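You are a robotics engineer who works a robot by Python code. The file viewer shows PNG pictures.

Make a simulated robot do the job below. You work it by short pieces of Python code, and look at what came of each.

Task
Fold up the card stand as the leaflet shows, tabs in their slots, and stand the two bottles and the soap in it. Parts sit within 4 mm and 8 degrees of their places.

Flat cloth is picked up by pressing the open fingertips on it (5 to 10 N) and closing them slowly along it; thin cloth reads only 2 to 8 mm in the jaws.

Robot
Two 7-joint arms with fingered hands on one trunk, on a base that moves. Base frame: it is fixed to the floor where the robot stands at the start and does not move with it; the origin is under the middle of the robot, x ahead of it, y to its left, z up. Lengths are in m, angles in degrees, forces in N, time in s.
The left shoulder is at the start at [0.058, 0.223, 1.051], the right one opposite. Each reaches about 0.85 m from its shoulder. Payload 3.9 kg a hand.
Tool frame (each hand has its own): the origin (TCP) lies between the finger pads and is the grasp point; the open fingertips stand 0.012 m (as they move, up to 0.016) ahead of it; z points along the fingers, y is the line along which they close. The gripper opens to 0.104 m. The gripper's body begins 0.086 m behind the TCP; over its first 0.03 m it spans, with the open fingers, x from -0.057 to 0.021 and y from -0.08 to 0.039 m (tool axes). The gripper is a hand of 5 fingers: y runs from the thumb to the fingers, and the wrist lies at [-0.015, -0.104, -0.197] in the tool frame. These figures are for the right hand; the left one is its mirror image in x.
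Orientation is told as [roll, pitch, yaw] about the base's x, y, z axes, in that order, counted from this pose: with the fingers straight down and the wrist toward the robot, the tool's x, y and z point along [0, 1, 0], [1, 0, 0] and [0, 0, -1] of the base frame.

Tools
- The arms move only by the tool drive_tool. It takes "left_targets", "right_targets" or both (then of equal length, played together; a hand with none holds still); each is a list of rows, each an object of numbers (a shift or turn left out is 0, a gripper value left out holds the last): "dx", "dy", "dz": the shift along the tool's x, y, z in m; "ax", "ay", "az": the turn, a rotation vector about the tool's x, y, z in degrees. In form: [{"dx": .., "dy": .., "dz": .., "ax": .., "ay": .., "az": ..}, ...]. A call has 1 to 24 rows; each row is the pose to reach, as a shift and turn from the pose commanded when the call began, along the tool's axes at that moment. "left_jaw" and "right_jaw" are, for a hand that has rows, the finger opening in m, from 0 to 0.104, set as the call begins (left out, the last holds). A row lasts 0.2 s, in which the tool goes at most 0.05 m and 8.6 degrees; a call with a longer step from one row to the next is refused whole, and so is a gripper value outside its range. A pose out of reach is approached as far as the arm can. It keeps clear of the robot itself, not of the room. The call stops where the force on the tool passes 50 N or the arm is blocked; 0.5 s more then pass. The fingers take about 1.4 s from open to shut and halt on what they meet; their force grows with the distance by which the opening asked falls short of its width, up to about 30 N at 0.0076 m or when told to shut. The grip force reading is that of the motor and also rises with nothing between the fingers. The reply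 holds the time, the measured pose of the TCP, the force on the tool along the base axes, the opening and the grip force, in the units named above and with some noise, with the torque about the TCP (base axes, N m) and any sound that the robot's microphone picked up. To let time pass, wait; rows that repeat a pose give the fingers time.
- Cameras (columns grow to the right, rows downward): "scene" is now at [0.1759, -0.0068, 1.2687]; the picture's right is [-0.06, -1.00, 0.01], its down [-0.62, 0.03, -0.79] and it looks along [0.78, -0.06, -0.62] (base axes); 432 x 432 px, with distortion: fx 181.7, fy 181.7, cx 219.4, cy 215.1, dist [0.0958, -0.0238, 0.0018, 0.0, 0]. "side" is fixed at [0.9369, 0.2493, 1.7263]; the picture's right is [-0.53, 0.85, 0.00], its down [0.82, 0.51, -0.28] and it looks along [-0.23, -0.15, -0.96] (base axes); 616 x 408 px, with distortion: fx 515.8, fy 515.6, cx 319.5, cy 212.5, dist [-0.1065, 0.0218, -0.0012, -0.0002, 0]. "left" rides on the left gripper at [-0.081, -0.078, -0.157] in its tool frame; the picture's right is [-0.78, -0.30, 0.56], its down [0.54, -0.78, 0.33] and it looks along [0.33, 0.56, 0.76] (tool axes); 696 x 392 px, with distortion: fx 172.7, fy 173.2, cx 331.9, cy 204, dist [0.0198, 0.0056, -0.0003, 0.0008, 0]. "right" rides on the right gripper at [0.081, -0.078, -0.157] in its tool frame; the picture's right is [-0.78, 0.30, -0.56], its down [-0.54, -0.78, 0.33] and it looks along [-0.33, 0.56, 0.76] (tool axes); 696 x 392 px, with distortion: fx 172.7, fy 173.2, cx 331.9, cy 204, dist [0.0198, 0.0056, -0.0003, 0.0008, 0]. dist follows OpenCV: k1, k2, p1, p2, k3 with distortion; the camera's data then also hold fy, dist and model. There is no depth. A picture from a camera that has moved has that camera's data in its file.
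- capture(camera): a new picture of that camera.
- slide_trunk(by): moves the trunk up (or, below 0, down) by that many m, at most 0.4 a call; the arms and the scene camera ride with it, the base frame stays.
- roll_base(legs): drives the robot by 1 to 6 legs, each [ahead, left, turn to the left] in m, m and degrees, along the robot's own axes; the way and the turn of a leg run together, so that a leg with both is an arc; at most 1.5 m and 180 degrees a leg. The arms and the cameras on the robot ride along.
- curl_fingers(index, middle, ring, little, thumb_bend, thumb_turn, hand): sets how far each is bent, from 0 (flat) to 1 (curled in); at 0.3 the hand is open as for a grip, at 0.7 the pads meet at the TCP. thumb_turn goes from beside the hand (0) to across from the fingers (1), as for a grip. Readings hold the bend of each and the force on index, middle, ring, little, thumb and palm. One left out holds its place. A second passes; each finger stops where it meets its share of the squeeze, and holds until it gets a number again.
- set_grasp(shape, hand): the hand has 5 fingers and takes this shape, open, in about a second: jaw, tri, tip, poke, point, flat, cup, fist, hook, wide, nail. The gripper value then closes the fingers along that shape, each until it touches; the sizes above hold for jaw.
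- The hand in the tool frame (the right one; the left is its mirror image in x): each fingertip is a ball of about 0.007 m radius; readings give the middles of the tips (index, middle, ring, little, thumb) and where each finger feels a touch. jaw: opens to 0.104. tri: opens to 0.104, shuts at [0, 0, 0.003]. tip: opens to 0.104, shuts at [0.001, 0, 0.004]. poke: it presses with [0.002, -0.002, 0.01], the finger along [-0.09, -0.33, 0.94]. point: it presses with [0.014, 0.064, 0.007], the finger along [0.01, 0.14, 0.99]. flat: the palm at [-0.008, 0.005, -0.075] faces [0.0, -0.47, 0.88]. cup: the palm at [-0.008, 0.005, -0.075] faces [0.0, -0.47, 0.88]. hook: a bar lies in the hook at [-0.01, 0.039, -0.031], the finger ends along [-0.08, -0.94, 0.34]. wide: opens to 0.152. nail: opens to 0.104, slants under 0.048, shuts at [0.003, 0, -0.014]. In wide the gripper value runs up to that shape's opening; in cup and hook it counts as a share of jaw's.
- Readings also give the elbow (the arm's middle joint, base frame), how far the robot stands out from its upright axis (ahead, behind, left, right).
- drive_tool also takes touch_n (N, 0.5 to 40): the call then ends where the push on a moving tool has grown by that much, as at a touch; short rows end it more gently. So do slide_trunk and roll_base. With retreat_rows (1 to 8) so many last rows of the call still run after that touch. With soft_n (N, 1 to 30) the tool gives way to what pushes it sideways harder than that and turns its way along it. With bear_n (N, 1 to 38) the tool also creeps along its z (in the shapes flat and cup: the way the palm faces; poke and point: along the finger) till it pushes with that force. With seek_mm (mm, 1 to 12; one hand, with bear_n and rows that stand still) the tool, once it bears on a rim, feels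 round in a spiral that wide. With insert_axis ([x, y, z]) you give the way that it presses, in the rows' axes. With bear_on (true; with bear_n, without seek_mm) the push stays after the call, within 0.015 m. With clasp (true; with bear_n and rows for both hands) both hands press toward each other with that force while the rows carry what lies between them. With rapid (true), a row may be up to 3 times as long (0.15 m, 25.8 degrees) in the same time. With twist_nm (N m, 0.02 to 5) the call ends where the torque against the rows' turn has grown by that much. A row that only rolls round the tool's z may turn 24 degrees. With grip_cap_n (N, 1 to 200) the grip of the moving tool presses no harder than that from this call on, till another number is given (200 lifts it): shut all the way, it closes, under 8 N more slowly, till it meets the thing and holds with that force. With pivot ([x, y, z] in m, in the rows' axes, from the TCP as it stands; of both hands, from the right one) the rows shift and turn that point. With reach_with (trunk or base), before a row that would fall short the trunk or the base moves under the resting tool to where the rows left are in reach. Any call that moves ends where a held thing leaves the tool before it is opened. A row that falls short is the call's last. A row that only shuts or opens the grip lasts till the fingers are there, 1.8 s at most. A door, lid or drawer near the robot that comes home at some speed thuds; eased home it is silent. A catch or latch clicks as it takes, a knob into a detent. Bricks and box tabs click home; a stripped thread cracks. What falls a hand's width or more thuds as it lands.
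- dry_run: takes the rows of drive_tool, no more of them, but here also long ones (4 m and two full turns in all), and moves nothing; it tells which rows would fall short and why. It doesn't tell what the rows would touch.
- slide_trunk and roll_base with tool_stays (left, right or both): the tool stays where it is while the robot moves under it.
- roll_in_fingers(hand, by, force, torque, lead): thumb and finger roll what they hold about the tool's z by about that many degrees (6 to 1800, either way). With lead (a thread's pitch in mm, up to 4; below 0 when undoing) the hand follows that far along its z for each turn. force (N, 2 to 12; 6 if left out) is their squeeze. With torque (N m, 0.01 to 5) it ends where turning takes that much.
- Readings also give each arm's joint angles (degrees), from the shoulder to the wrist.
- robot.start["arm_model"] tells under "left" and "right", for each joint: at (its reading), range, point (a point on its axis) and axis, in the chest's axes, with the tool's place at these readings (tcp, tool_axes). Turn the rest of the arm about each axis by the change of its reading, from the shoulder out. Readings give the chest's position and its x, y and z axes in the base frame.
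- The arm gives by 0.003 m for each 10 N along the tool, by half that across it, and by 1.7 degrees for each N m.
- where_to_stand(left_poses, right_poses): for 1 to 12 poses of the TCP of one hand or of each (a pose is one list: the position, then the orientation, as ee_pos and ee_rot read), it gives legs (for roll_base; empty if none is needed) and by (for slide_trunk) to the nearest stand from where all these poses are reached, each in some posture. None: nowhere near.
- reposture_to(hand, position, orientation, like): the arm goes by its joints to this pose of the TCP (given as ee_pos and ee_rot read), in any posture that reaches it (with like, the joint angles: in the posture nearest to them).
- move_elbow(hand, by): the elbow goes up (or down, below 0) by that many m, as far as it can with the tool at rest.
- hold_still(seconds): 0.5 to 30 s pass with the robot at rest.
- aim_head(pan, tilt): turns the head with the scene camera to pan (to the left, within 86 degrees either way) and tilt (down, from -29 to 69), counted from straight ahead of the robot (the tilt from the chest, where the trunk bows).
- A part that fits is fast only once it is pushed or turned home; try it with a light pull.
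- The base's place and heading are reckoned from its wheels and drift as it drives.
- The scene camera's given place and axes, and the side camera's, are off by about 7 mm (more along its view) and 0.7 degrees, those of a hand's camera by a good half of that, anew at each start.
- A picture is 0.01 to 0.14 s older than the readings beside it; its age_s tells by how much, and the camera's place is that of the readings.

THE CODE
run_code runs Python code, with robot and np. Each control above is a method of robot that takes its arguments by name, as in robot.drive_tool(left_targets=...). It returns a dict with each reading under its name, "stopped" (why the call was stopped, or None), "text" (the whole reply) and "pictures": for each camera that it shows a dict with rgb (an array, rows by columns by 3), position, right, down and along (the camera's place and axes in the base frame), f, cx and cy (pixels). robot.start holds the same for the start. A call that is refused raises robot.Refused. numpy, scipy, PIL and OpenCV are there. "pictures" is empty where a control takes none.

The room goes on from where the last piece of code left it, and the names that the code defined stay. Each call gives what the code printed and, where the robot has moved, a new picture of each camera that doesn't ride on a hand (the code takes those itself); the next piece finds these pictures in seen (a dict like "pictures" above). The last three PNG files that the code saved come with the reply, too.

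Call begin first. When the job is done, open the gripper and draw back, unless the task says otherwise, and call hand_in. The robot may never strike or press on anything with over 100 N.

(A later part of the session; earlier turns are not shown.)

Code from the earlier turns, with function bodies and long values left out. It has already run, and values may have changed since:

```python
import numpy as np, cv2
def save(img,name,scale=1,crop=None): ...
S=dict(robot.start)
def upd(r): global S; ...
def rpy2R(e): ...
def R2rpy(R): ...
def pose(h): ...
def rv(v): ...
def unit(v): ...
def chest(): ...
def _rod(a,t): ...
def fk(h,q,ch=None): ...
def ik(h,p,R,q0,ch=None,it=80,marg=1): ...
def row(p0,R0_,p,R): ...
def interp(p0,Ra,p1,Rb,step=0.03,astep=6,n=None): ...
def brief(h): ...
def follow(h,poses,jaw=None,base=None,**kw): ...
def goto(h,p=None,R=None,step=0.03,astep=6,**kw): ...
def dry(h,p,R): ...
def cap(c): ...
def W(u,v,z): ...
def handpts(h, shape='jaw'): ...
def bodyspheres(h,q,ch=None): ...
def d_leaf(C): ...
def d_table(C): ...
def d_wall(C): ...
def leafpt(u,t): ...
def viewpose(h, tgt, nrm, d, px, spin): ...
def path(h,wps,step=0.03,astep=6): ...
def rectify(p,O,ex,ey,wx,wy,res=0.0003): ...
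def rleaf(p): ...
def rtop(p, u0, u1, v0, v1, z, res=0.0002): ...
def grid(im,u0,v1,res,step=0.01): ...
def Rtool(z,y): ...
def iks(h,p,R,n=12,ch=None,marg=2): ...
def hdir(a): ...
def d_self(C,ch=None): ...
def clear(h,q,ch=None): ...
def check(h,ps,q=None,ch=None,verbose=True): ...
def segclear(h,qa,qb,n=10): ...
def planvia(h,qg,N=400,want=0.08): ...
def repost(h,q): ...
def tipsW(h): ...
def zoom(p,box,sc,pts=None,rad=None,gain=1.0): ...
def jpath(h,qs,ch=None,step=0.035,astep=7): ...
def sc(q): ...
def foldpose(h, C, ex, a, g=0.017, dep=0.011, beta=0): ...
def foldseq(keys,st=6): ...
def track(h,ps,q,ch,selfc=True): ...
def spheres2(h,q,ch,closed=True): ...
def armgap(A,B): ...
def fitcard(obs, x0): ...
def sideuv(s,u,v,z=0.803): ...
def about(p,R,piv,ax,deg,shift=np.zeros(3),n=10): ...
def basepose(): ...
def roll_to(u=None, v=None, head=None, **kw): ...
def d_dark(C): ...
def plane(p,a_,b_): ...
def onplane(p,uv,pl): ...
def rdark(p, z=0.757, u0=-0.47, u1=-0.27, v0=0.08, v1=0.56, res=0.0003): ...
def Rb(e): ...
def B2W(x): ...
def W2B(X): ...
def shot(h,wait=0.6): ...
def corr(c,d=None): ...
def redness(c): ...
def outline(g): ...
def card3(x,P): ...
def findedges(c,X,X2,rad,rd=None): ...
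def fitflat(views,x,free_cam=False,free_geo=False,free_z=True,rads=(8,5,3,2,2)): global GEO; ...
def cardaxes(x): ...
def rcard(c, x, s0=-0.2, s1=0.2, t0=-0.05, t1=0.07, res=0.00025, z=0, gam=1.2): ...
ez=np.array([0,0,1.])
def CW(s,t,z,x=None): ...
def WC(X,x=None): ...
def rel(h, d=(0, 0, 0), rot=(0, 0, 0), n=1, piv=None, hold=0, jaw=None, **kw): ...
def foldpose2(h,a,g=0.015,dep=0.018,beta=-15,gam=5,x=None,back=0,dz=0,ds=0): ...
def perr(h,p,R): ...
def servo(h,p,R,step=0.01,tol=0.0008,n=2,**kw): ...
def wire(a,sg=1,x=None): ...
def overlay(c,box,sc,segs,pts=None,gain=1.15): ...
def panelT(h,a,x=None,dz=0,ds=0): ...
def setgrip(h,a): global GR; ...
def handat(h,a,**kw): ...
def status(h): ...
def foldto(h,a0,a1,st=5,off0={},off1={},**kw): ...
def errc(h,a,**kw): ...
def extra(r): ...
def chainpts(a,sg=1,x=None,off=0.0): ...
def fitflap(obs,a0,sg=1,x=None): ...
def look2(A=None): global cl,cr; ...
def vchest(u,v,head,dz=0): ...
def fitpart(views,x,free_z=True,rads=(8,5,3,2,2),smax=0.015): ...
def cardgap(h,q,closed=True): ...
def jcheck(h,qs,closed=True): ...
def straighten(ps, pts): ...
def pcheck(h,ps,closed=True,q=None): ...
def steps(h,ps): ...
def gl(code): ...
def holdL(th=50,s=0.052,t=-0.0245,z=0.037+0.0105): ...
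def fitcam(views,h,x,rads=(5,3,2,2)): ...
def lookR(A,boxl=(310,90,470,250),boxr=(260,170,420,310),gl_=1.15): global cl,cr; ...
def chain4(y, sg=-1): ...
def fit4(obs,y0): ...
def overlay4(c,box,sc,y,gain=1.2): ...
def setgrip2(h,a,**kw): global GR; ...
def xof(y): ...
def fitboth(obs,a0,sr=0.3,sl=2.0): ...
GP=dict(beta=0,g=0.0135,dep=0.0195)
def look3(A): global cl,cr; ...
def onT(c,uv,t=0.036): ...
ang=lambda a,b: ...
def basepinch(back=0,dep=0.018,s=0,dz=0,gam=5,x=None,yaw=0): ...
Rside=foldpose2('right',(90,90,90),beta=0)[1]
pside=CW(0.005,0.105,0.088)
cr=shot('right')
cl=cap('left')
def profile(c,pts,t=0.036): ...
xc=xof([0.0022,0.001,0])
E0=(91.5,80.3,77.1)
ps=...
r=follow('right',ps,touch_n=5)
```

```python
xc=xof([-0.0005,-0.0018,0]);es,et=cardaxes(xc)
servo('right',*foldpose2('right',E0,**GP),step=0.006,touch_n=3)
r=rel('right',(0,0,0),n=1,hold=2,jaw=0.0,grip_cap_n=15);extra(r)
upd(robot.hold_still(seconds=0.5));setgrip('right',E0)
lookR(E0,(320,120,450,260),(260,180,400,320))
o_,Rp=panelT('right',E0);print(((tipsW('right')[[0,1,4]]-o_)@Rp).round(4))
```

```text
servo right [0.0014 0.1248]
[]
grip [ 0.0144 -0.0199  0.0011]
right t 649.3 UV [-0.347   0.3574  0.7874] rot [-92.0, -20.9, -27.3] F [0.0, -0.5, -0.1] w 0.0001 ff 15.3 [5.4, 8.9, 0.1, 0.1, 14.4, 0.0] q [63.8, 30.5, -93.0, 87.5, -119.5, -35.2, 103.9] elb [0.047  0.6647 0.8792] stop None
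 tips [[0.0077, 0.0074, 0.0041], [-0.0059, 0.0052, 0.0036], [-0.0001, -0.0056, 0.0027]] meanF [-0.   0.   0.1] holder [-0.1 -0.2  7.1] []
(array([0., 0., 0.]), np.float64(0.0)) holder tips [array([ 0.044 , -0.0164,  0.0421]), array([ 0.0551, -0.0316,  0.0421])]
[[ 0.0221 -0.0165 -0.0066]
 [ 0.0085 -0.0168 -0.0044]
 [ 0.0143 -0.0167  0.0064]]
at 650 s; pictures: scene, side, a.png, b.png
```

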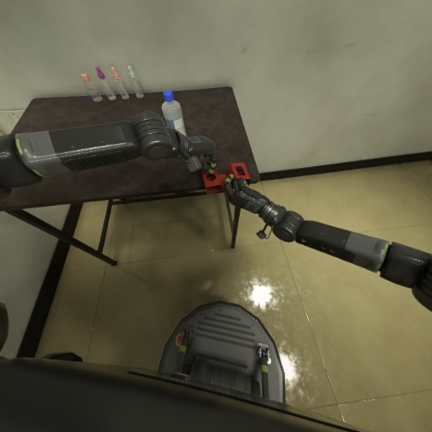

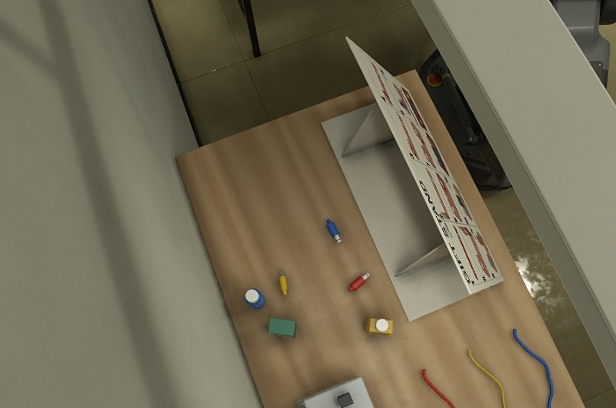

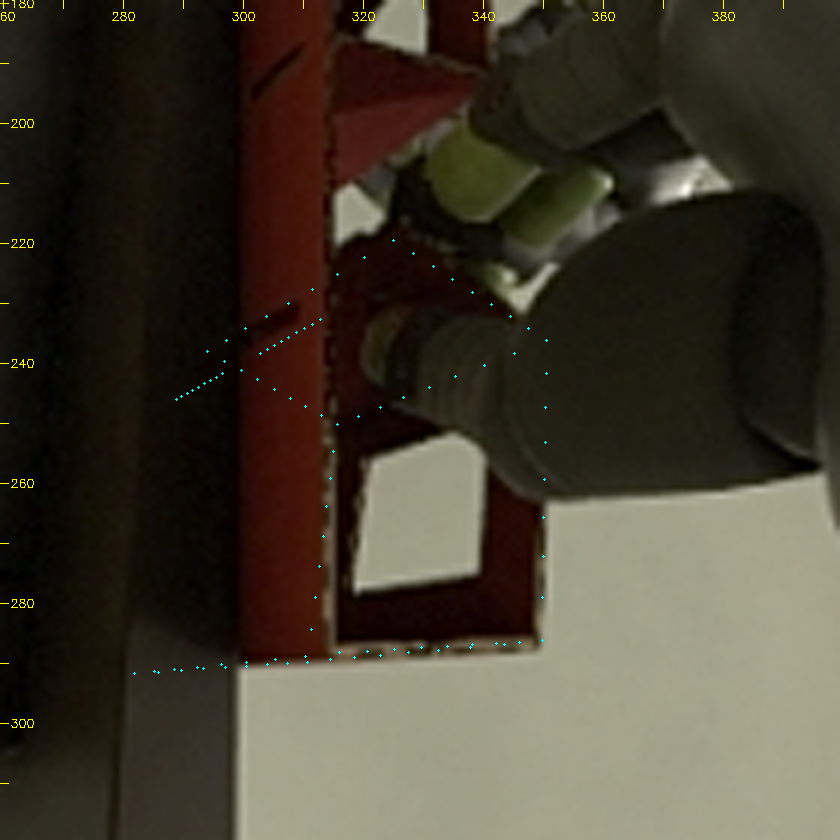

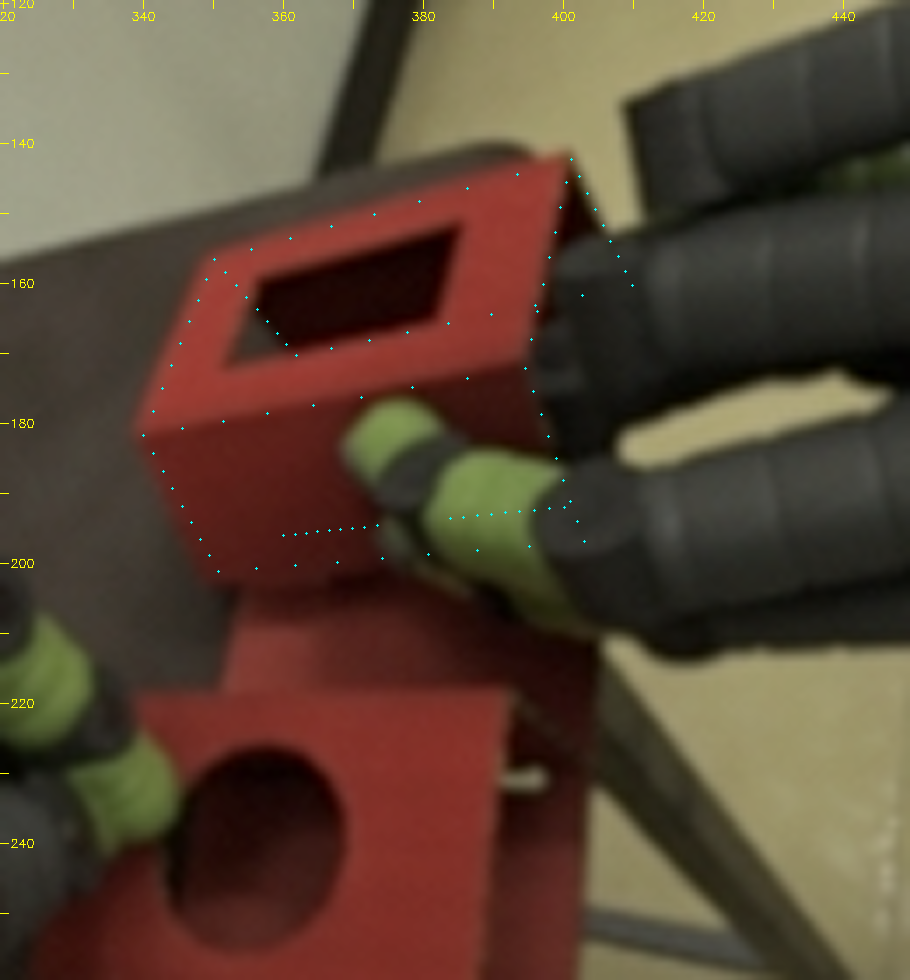

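```python
E1=(84,88,50);E2=(76,109,33)
r=foldto('right',E0,E1,3,touch_n=6);status('right')
r=foldto('right',E1,E2,3,touch_n=6)
lookR(E2,(320,120,450,260),(260,180,400,320));print(S['right_wrist_torque'])
```

```text
[]
right t 654.2 UV [-0.3483  0.3551  0.791 ] rot [-96.1, -47.6, -25.0] F [0.2, -0.8, -0.4] w 0.0001 ff 15.5 [6.1, 8.4, 0.0, 0.0, 13.3, 0.0] q [57.2, 24.3, -90.8, 79.2, -116.9, -54.3, 118.6] elb [0.0453 0.631  0.8423] stop None
 tips [[0.0077, 0.0074, 0.0041], [-0.0116, 0.0061, 0.0033], [-0.0001, -0.0056, 0.0027]] meanF [-0.   0.   0.1] holder [-0.1 -0.2  7.1] []
[]
right t 657.0 UV [-0.348   0.3606  0.7797] rot [-96.5, -51.7, -24.6] F [1.8, -3.1, 1.8] w 0.0001 ff 15.1 [6.2, 9.3, 0.0, 0.1, 15.3, 0.0] q [55.7, 22.9, -91.0, 75.8, -117.1, -58.3, 122.6] elb [0.0451 0.6246 0.837 ] stop None
 tips [[0.0077, 0.0071, 0.003], [-0.012, 0.0064, 0.0054], [-0.002, -0.005, 0.003]] meanF [ 3.1 -2.2  1.9] holder [-1.2  1.1  6.9] []
(array([-0.0005, -0.0008,  0.0003]), np.float64(0.14)) holder tips [array([ 0.0441, -0.0141,  0.044 ]), array([ 0.0562, -0.031 ,  0.0446])]
[0.04, 0.02, -0.01]
at 657 s; pictures: scene, side, a.png, b.png
```

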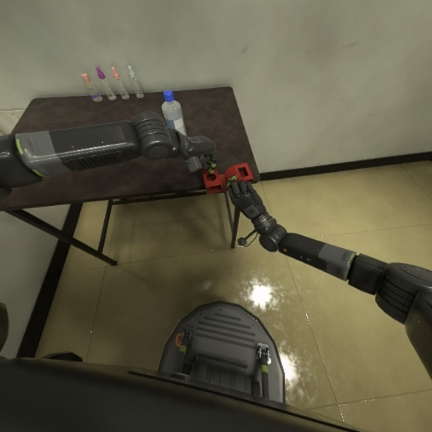

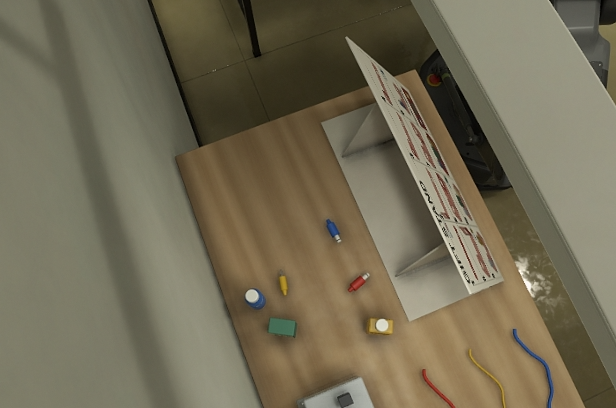

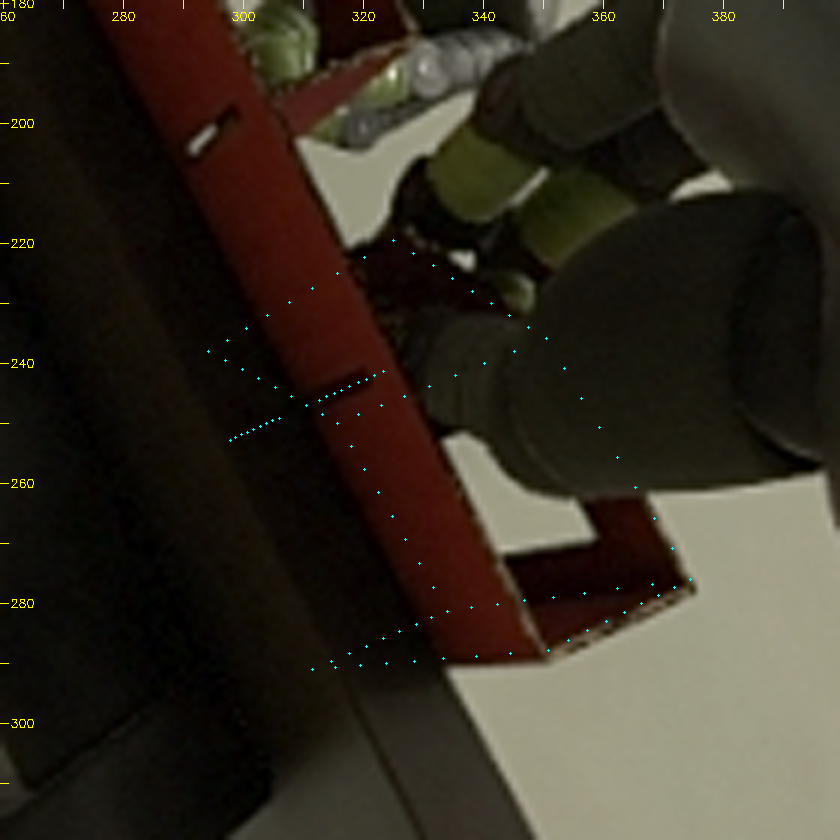

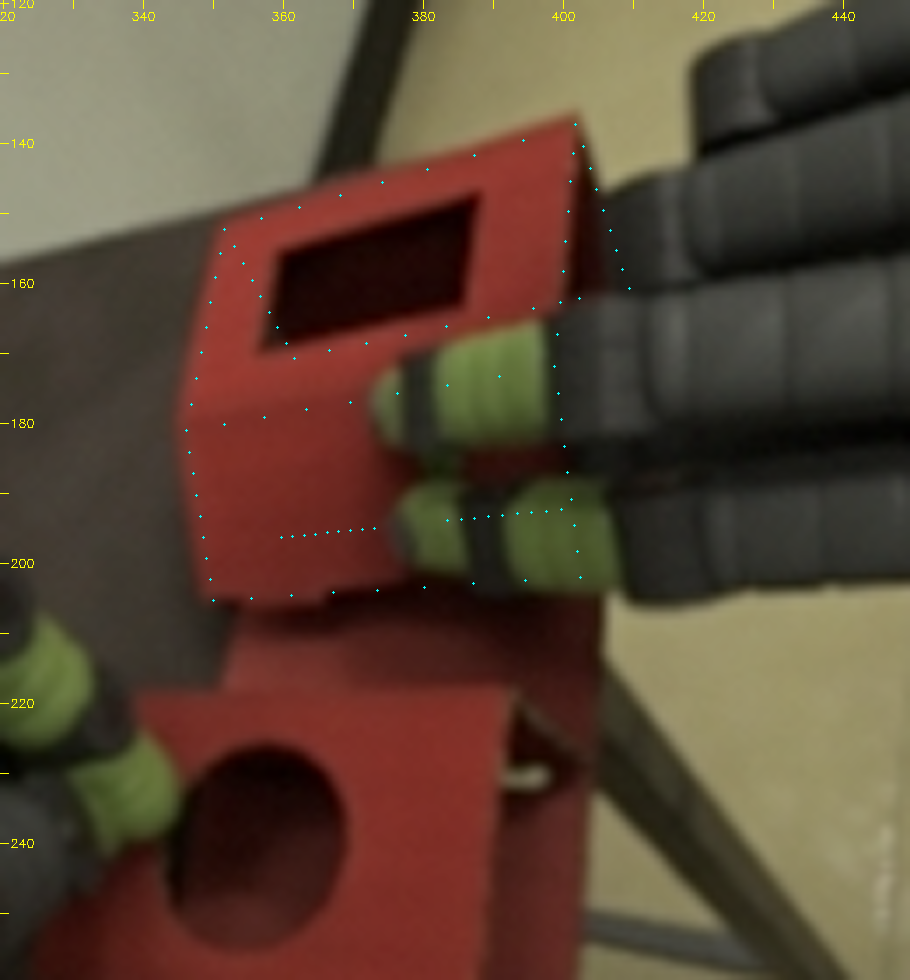

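```python
E3=(87,87,56);E4=(92,80,84);E5=(90,82,97)
r=foldto('right',E2,E3,3,touch_n=9);status('right')
r=foldto('right',E3,E4,3,touch_n=6);status('right')
r=foldto('right',E4,E5,3,touch_n=6);look3(E5)
save(zoom(corr(cr),(290,175,365,285),9,gain=2.0),'a.png')
```

```text
[]
right t 661.3 UV [-0.3463  0.358   0.788 ] rot [-94.3, -40.0, -26.4] F [-1.2, 1.0, 0.0] w 0.0001 ff 14.9 [7.6, 8.1, 0.1, 0.0, 16.4, 0.0] q [58.8, 26.5, -91.8, 81.7, -117.9, -49.4, 114.2] elb [0.0479 0.6432 0.8535] stop None
 tips [[0.0077, 0.0071, 0.003], [-0.0128, 0.0024, 0.0027], [-0.0004, -0.0071, 0.0029]] meanF [ 3.1 -2.2  1.9] holder [-1.2  1.1  6.9] []
[]
right t 663.9 UV [-0.3464  0.3561  0.7869] rot [-91.2, -13.6, -27.4] F [-2.0, 1.4, -0.9] w 0.0001 ff 15.0 [8.5, 6.6, 0.0, 0.0, 17.3, 0.0] q [65.7, 31.9, -93.5, 90.0, -119.7, -29.3, 99.7] elb [0.0464 0.6736 0.8846] stop None
 tips [[0.0081, 0.0059, 0.0038], [-0.0128, 0.0024, 0.0027], [-0.0018, -0.0068, 0.0025]] meanF [ 3.1 -2.2  1.9] holder [-1.2  1.1  6.9] []
[]
right t 666.1 UV [-0.3467  0.3639  0.7867] rot [-90.0, -1.2, -27.6] F [-0.8, 0.6, 0.1] w 0.0001 ff 15.6 [6.6, 7.8, 0.0, 0.0, 15.3, 0.0] q [67.7, 34.1, -92.2, 93.7, -119.4, -18.2, 91.5] elb [0.0502 0.6802 0.9011] stop None
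 tips [[0.0067, 0.0043, 0.0032], [-0.0068, 0.0055, 0.0047], [-0.0023, -0.0065, 0.0035]] meanF [ 0.6 -0.2 -0.1] holder [ 0.3 -0.3  6.9] []
tcp [-0.0259  0.0205  0.027 ] (array([-0.0005,  0.0006,  0.    ]), np.float64(0.33))
at 666 s; pictures: scene, side, b.png, a.png
```

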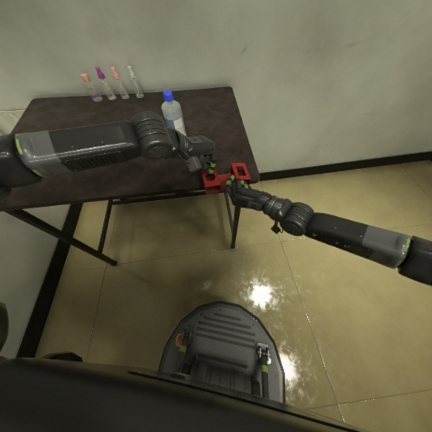

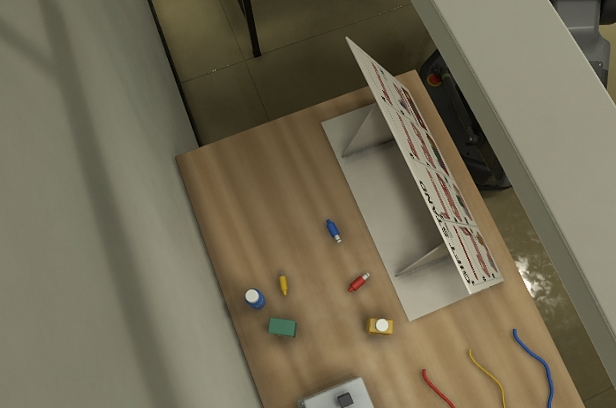

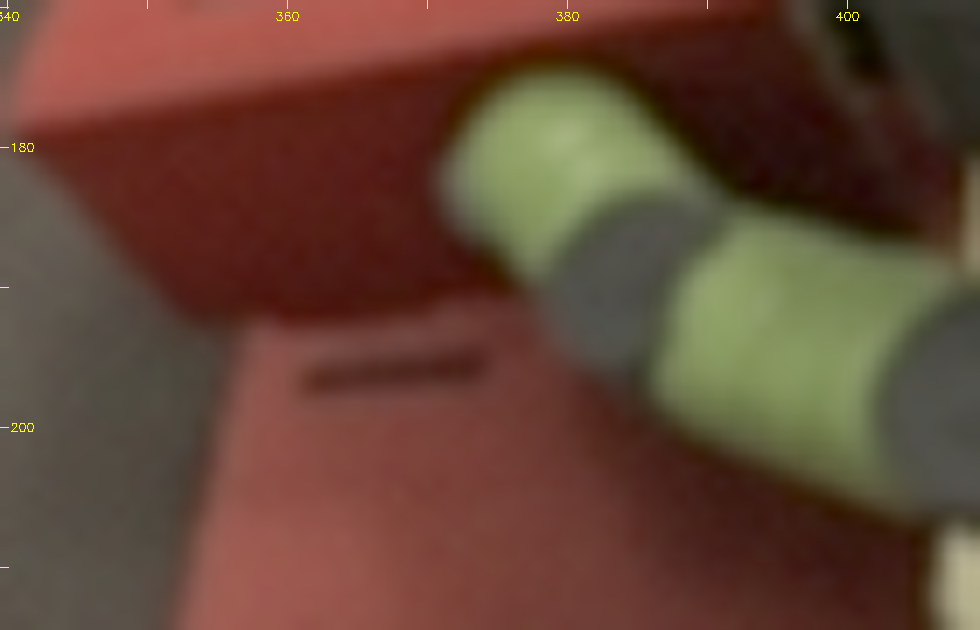

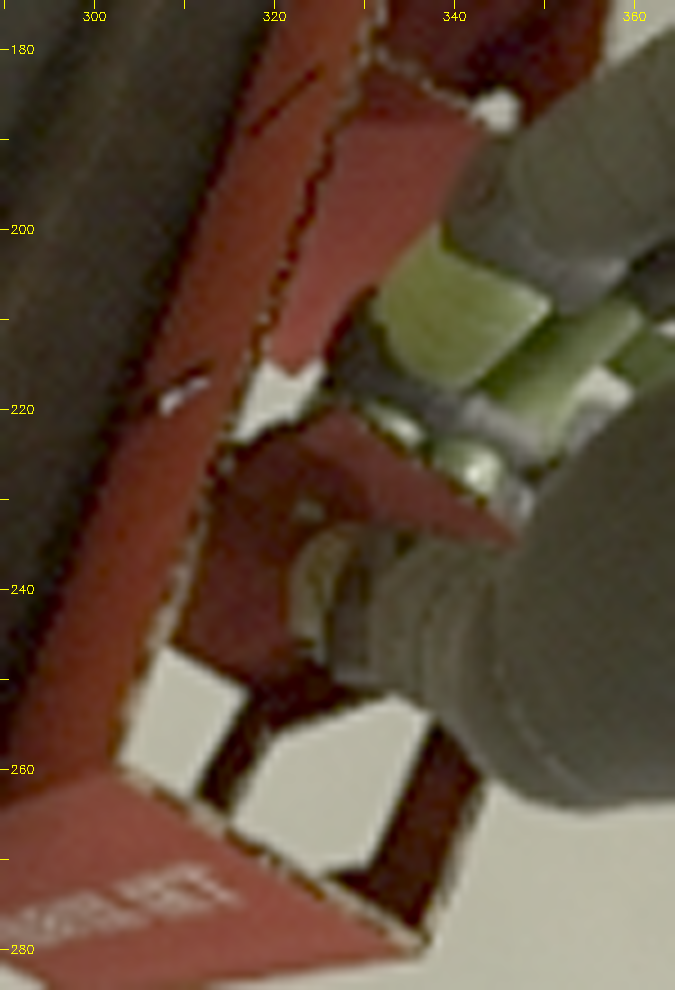

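```python
def gap(c1,c2,tip,rin):
    P=[onT(cr,uv) for uv in(c1,c2,tip,rin)];m=(P[0]+P[3])/2;k=0.096/(P[3][0]-P[0][0])
    print('scale',round(k,3),'c2 ds',((P[1]-P[0])*k).round(4),'tip rel slot (s,z above midplane)',((P[2]-m)*k)[[0,2]].round(4)-[0,-0.0005])
gap((302.3,259.3),(336.5,279.5),(326.7,219),(331,180.7))
```

```text
scale 1.005 c2 ds [-0.0025  0.      0.0369] tip rel slot (s,z above midplane) [-0.0011  0.0103]
at 666 s; pictures: none, as the robot has not moved
```

```python
o_,_=panelT('right',E5)
r=rel('right',es*0.0022-ez*0.005,rot=et*1,piv=o_,n=4,hold=2,touch_n=5);extra(r);look3((90,88,92))
save(zoom(corr(cr),(290,175,365,285),9,gain=2.0),'a.png')
```

```text
[]
right t 670.5 UV [-0.3475  0.3627  0.781 ] rot [-89.7, -0.2, -27.7] F [0.2, 2.0, -0.8] w 0.0001 ff 15.0 [7.0, 6.6, 0.0, 0.1, 15.3, 0.1] q [67.3, 33.7, -92.1, 93.4, -119.4, -17.4, 90.4] elb [0.0491 0.6806 0.8964] stop None
 tips [[0.0059, 0.0061, 0.0035], [-0.01, 0.0046, 0.0036], [-0.0019, -0.0056, 0.0027]] meanF [-1.7  0.9 -0.3] holder [ 1.4 -0.5  6.7] []
tcp [-0.0247  0.0197  0.0213] (array([ 0.0004, -0.0002, -0.0007]), np.float64(0.43))
at 671 s; pictures: scene, side, b.png, a.png
```

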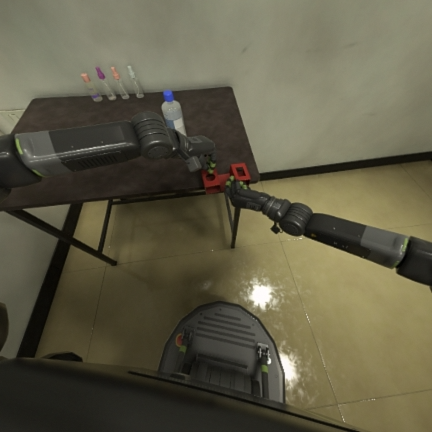

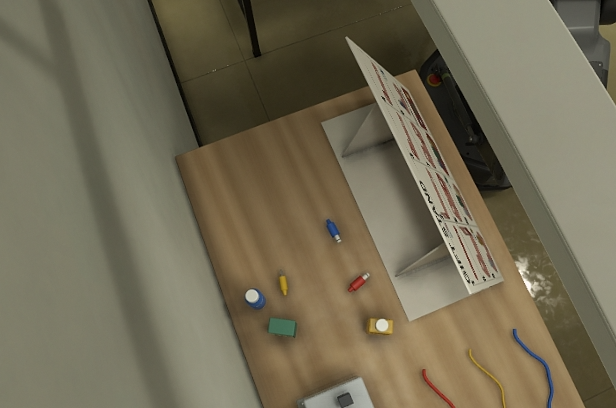

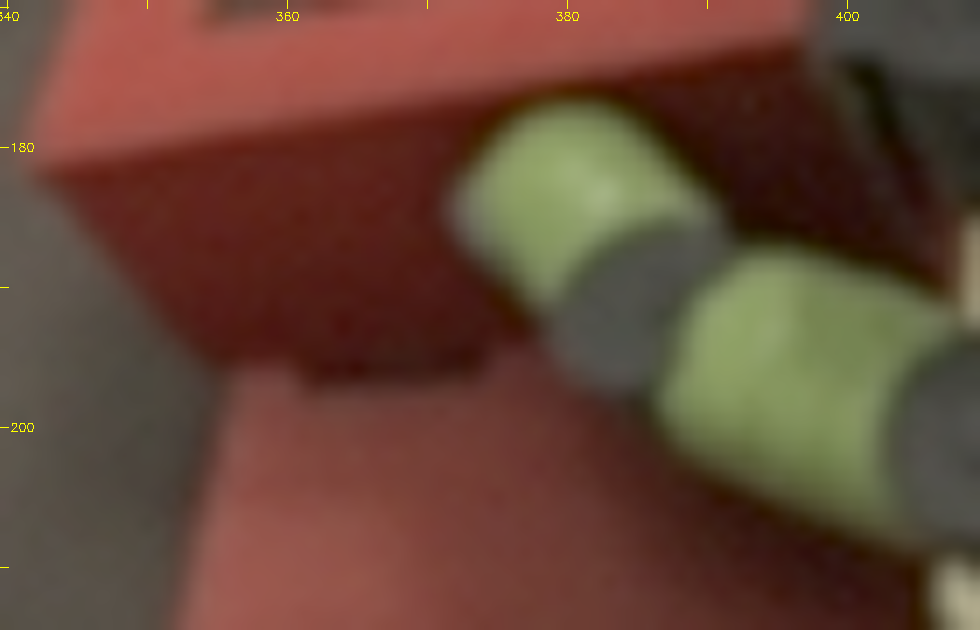

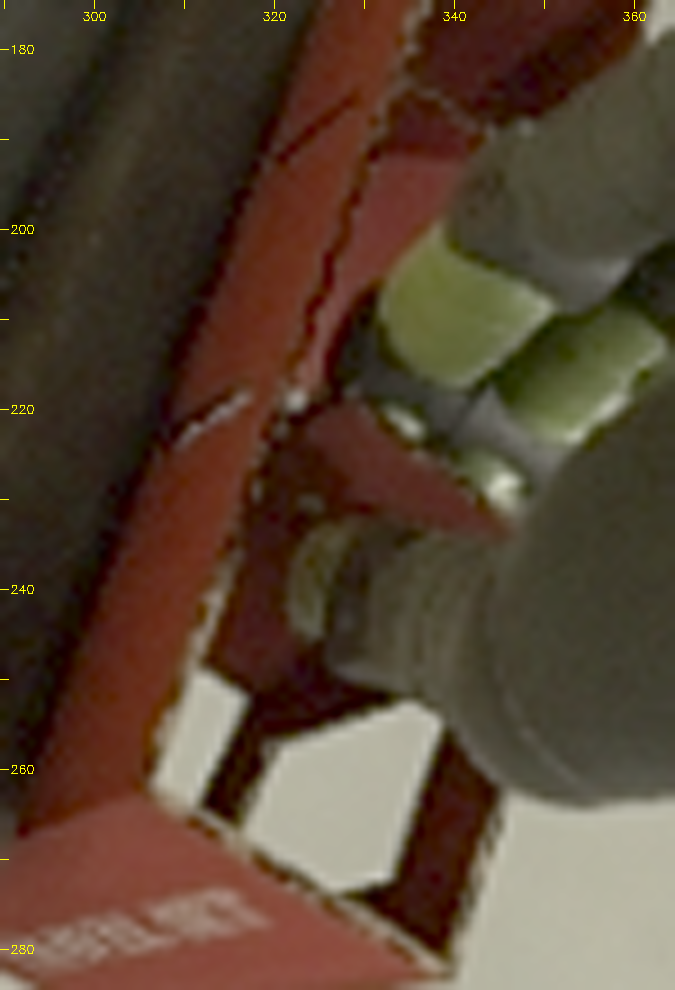

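```python
gap((305.7,262.5),(339.5,282.5),(326.7,218.5),(335,184))
r=rel('right',-ez*0.005,n=7,hold=3,touch_n=7);extra(r);look3((90,90,90))
save(zoom(corr(cr),(290,175,365,285),9,gain=2.0),'a.png')
```

```text
scale 0.996 c2 ds [-0.0019  0.      0.0367] tip rel slot (s,z above midplane) [0.0003 0.0052]
[]
right t 675.7 UV [-0.3468  0.362   0.7792] rot [-90.1, -0.1, -27.5] F [-0.4, 1.8, 4.8] w 0.0001 ff 14.8 [7.6, 7.0, 0.0, 0.0, 15.3, 0.1] q [67.3, 33.4, -92.6, 92.7, -119.7, -18.4, 90.7] elb [0.0456 0.681  0.8984] stop None
 tips [[0.0088, 0.0062, 0.0031], [-0.0087, 0.0041, 0.0043], [0.0, -0.0062, 0.0036]] meanF [-1.8  2.4  5.4] holder [ 1.1 -0.9  7.6] []
tcp [-0.0239  0.0203  0.0195] (array([ 0.0012,  0.0004, -0.0008]), np.float64(0.29))
at 676 s; pictures: scene, side, b.png, a.png
```

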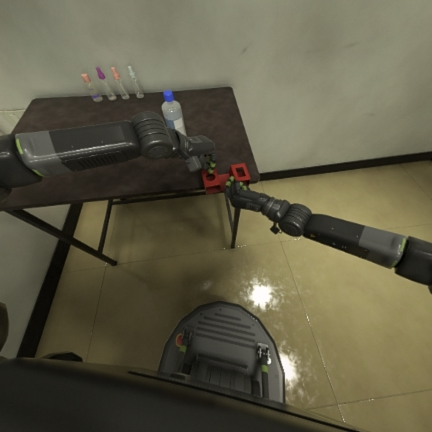

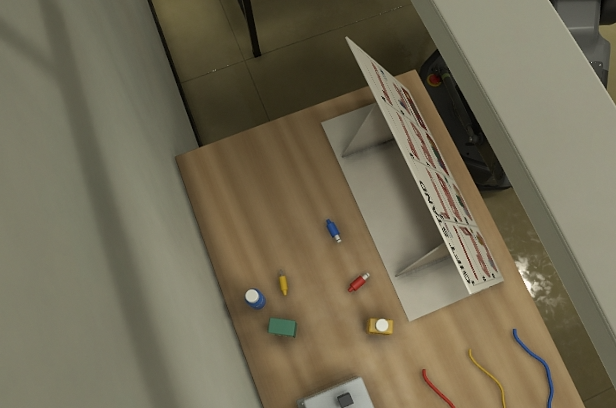

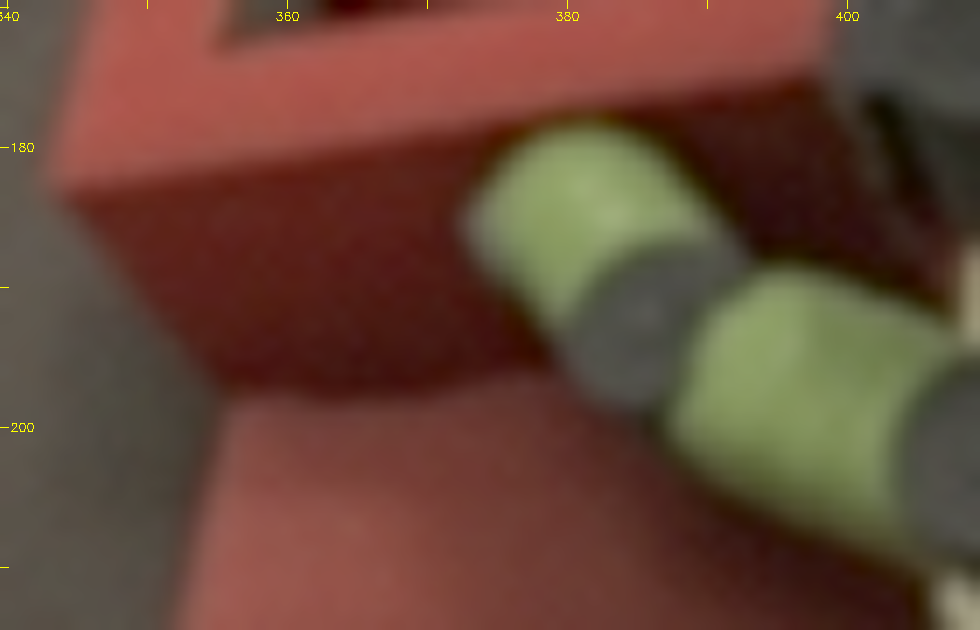

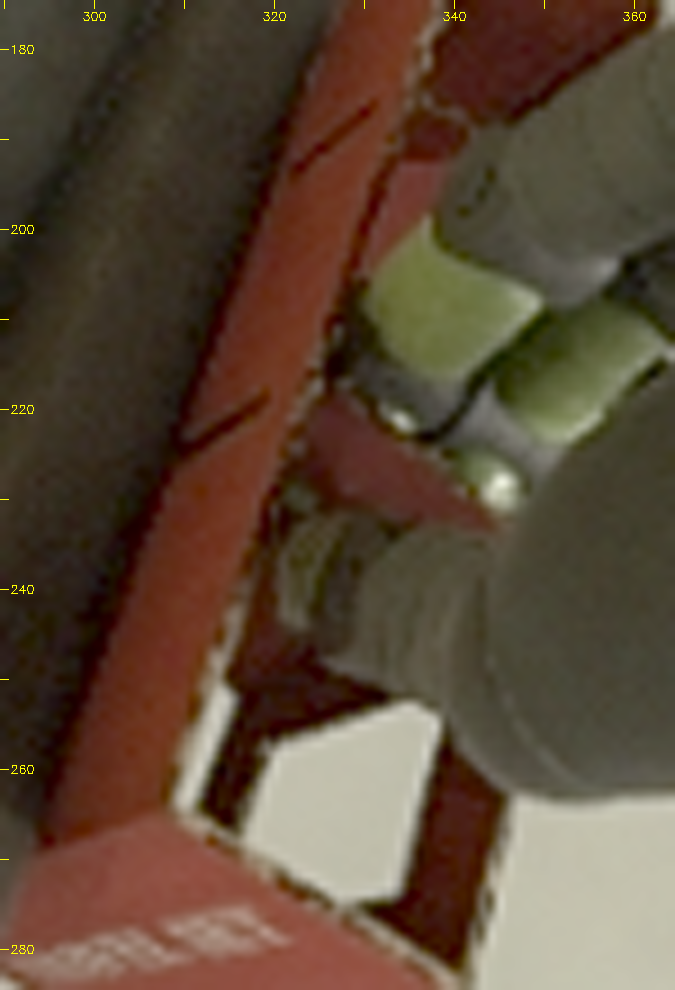

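```python
o_,_=panelT('right',(90,90,90))
r=rel('right',ez*0.0015,n=2,hold=2);extra(r);status('right')
r=rel('right',(0,0,0),rot=et*4,piv=o_,n=4,hold=3,touch_n=7);extra(r);look3((90,90,90))
save(zoom(corr(cr),(290,175,365,285),9,gain=2.0),'a.png')
```

```text
[]
right t 679.2 UV [-0.3468  0.3619  0.7793] rot [-90.0, 0.1, -27.6] F [-0.8, 0.7, 2.7] w 0.0001 ff 15.3 [6.5, 7.4, 0.1, 0.0, 15.3, 0.1] q [67.1, 33.5, -92.3, 92.9, -119.5, -18.0, 90.3] elb [0.051  0.6819 0.8972] stop None
 tips [[0.008, 0.0075, 0.0026], [-0.0087, 0.0041, 0.0043], [-0.001, -0.0063, 0.0028]] meanF [-1.3  0.2  2.4] holder [ 1.  -0.6  6.9] []
[]
right t 681.6 UV [-0.3467  0.3627  0.7795] rot [-89.9, 3.9, -27.5] F [0.1, -1.1, 2.2] w 0.0001 ff 15.0 [8.0, 7.9, 0.1, 0.2, 14.6, 0.0] q [67.1, 33.9, -91.2, 94.1, -119.5, -14.2, 87.1] elb [0.0517 0.6787 0.8972] stop None
 tips [[0.008, 0.0075, 0.0026], [-0.0076, 0.0037, 0.0041], [0.0003, -0.0062, 0.003]] meanF [ 0.8 -0.8  2.8] holder [ 0.3 -0.7  6.9] []
tcp [-0.0246  0.0205  0.0198] (array([ 0.0005,  0.0005, -0.0005]), np.float64(3.8))
at 682 s; pictures: scene, side, b.png, a.png
```

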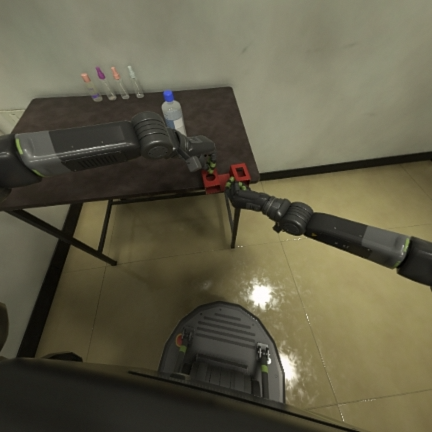

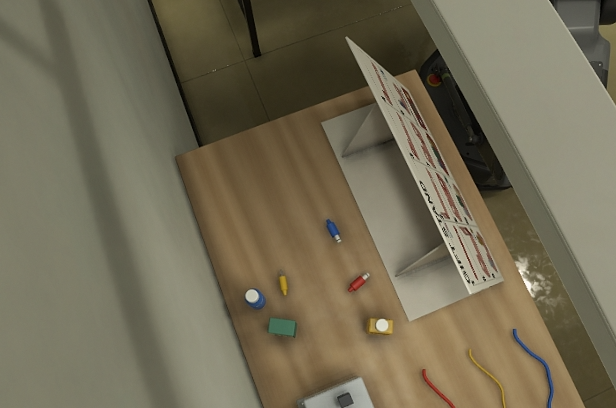

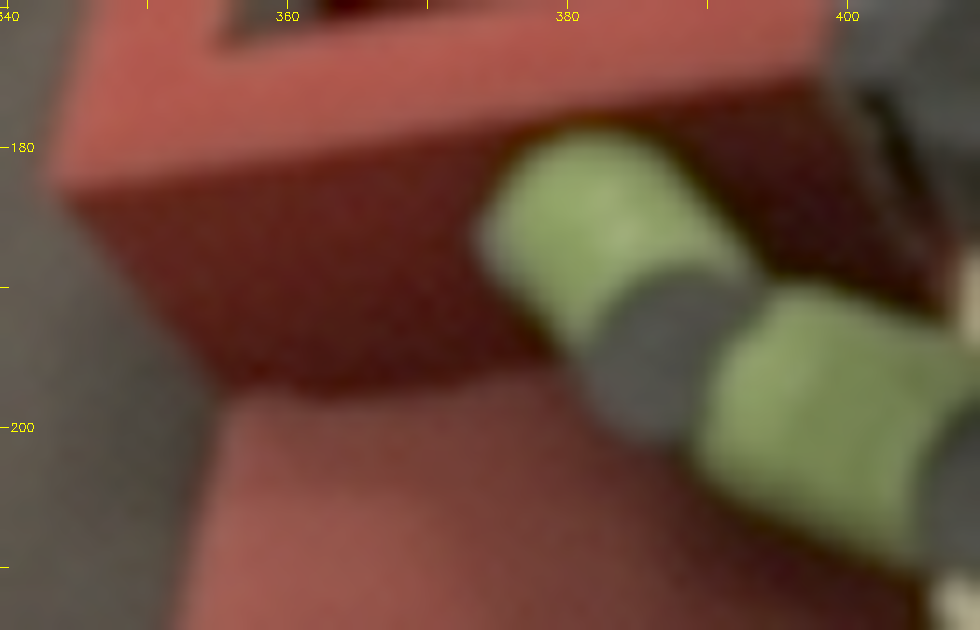

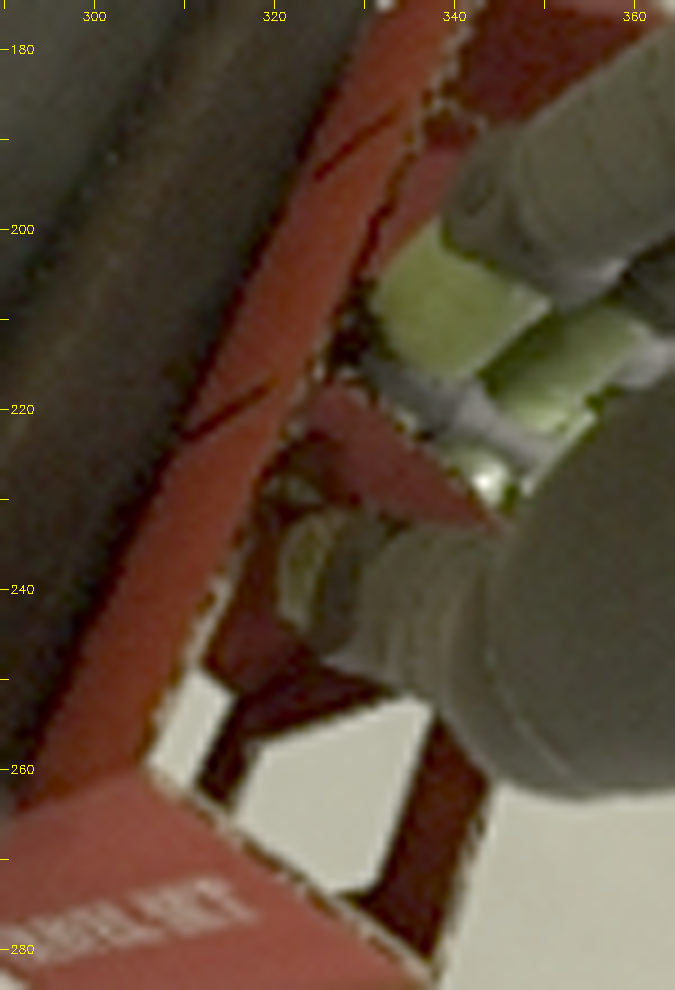

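```python
r=rel('right',ez*0.003+es*0.0008,n=3,hold=3);extra(r);look3((90,88,92))
save(zoom(corr(cr),(290,175,365,285),9,gain=2.0),'a.png')
```

```text
[]
right t 685.9 UV [-0.348   0.3616  0.7813] rot [-89.8, 4.0, -27.7] F [-0.8, 0.1, 0.3] w 0.0001 ff 15.4 [7.7, 6.5, 0.0, 0.0, 15.1, 0.0] q [67.1, 34.1, -90.8, 94.5, -119.1, -13.6, 86.8] elb [0.0535 0.6841 0.8975] stop None
 tips [[0.0093, 0.0068, 0.0027], [-0.0092, 0.004, 0.004], [0.0003, -0.0062, 0.003]] meanF [-0.9  0.1 -0.2] holder [ 1.1 -0.6  7.2] []
tcp [-0.0236  0.0191  0.0216] (array([ 0.0015, -0.0008, -0.0004]), np.float64(3.9))
at 686 s; pictures: scene, side, b.png, a.png
```

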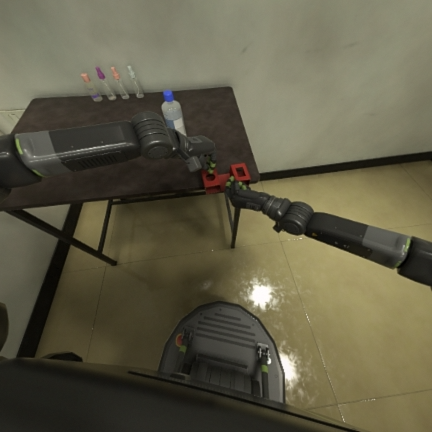

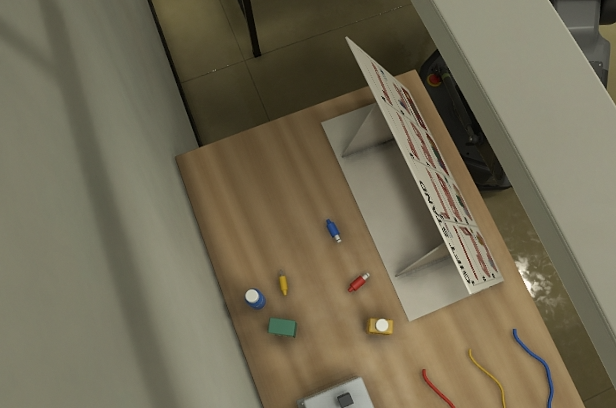

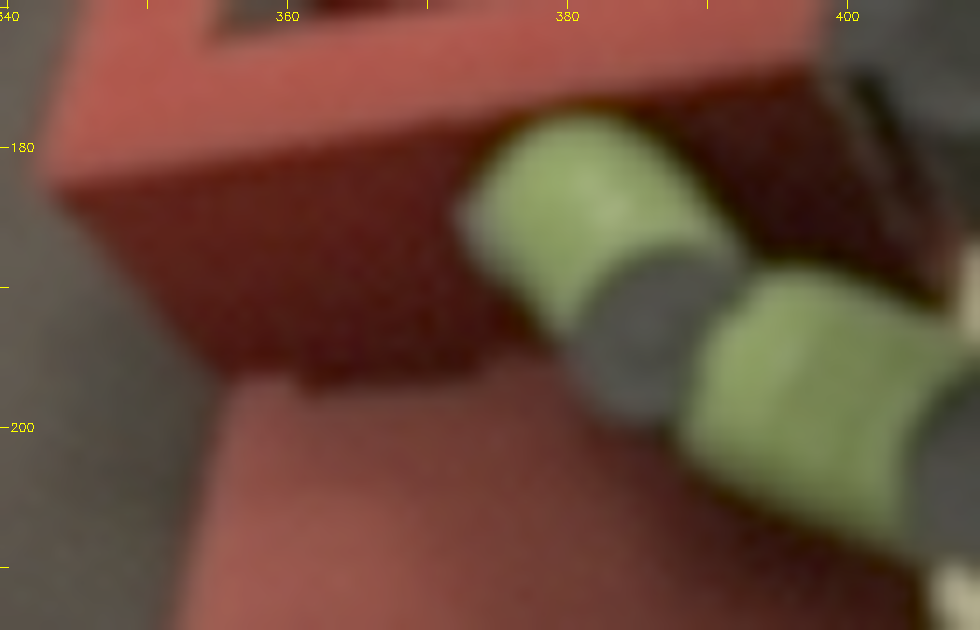

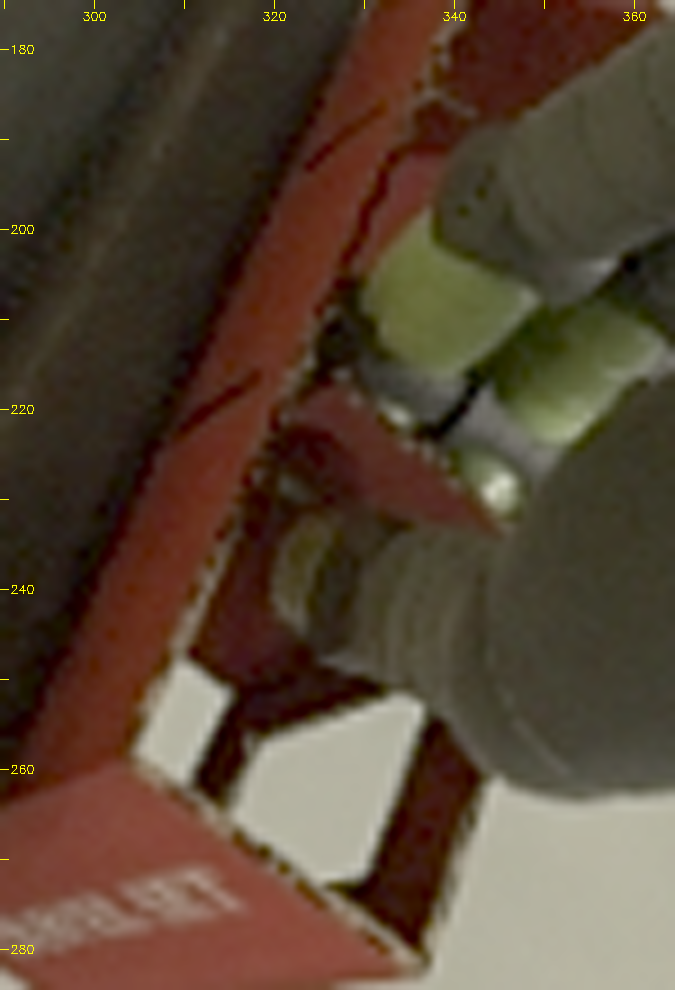

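```python
gap((304,259),(337,281.5),(327,216.3),(337.5,185))
o_,_=panelT('right',(90,88,92))
r=rel('right',es*0.0008+ez*0.0005,rot=et*3,piv=o_,n=3,hold=3,touch_n=7);extra(r);look3((90,90,90))
save(zoom(corr(cr),(290,175,365,285),9,gain=2.0),'a.png')
```

```text
scale 0.993 c2 ds [-0.0013  0.      0.0368] tip rel slot (s,z above midplane) [0.0015 0.0041]
[]
right t 690.3 UV [-0.3476  0.3614  0.781 ] rot [-89.2, 7.1, -27.6] F [-0.2, 2.3, 0.2] w 0.0001 ff 15.2 [6.7, 7.2, 0.0, 0.1, 15.4, 0.0] q [66.2, 34.3, -88.6, 95.6, -118.7, -9.3, 83.7] elb [0.0521 0.686  0.8923] stop None
 tips [[0.0093, 0.0068, 0.0027], [-0.008, 0.0029, 0.0044], [0.0003, -0.0062, 0.003]] meanF [-1.7  0.5 -0. ] holder [ 1.1 -0.6  7.1] []
tcp [-0.0234  0.0195  0.0213] (array([ 0.0017, -0.0004,  0.001 ]), np.float64(7.04))
at 691 s; pictures: scene, side, b.png, a.png
```

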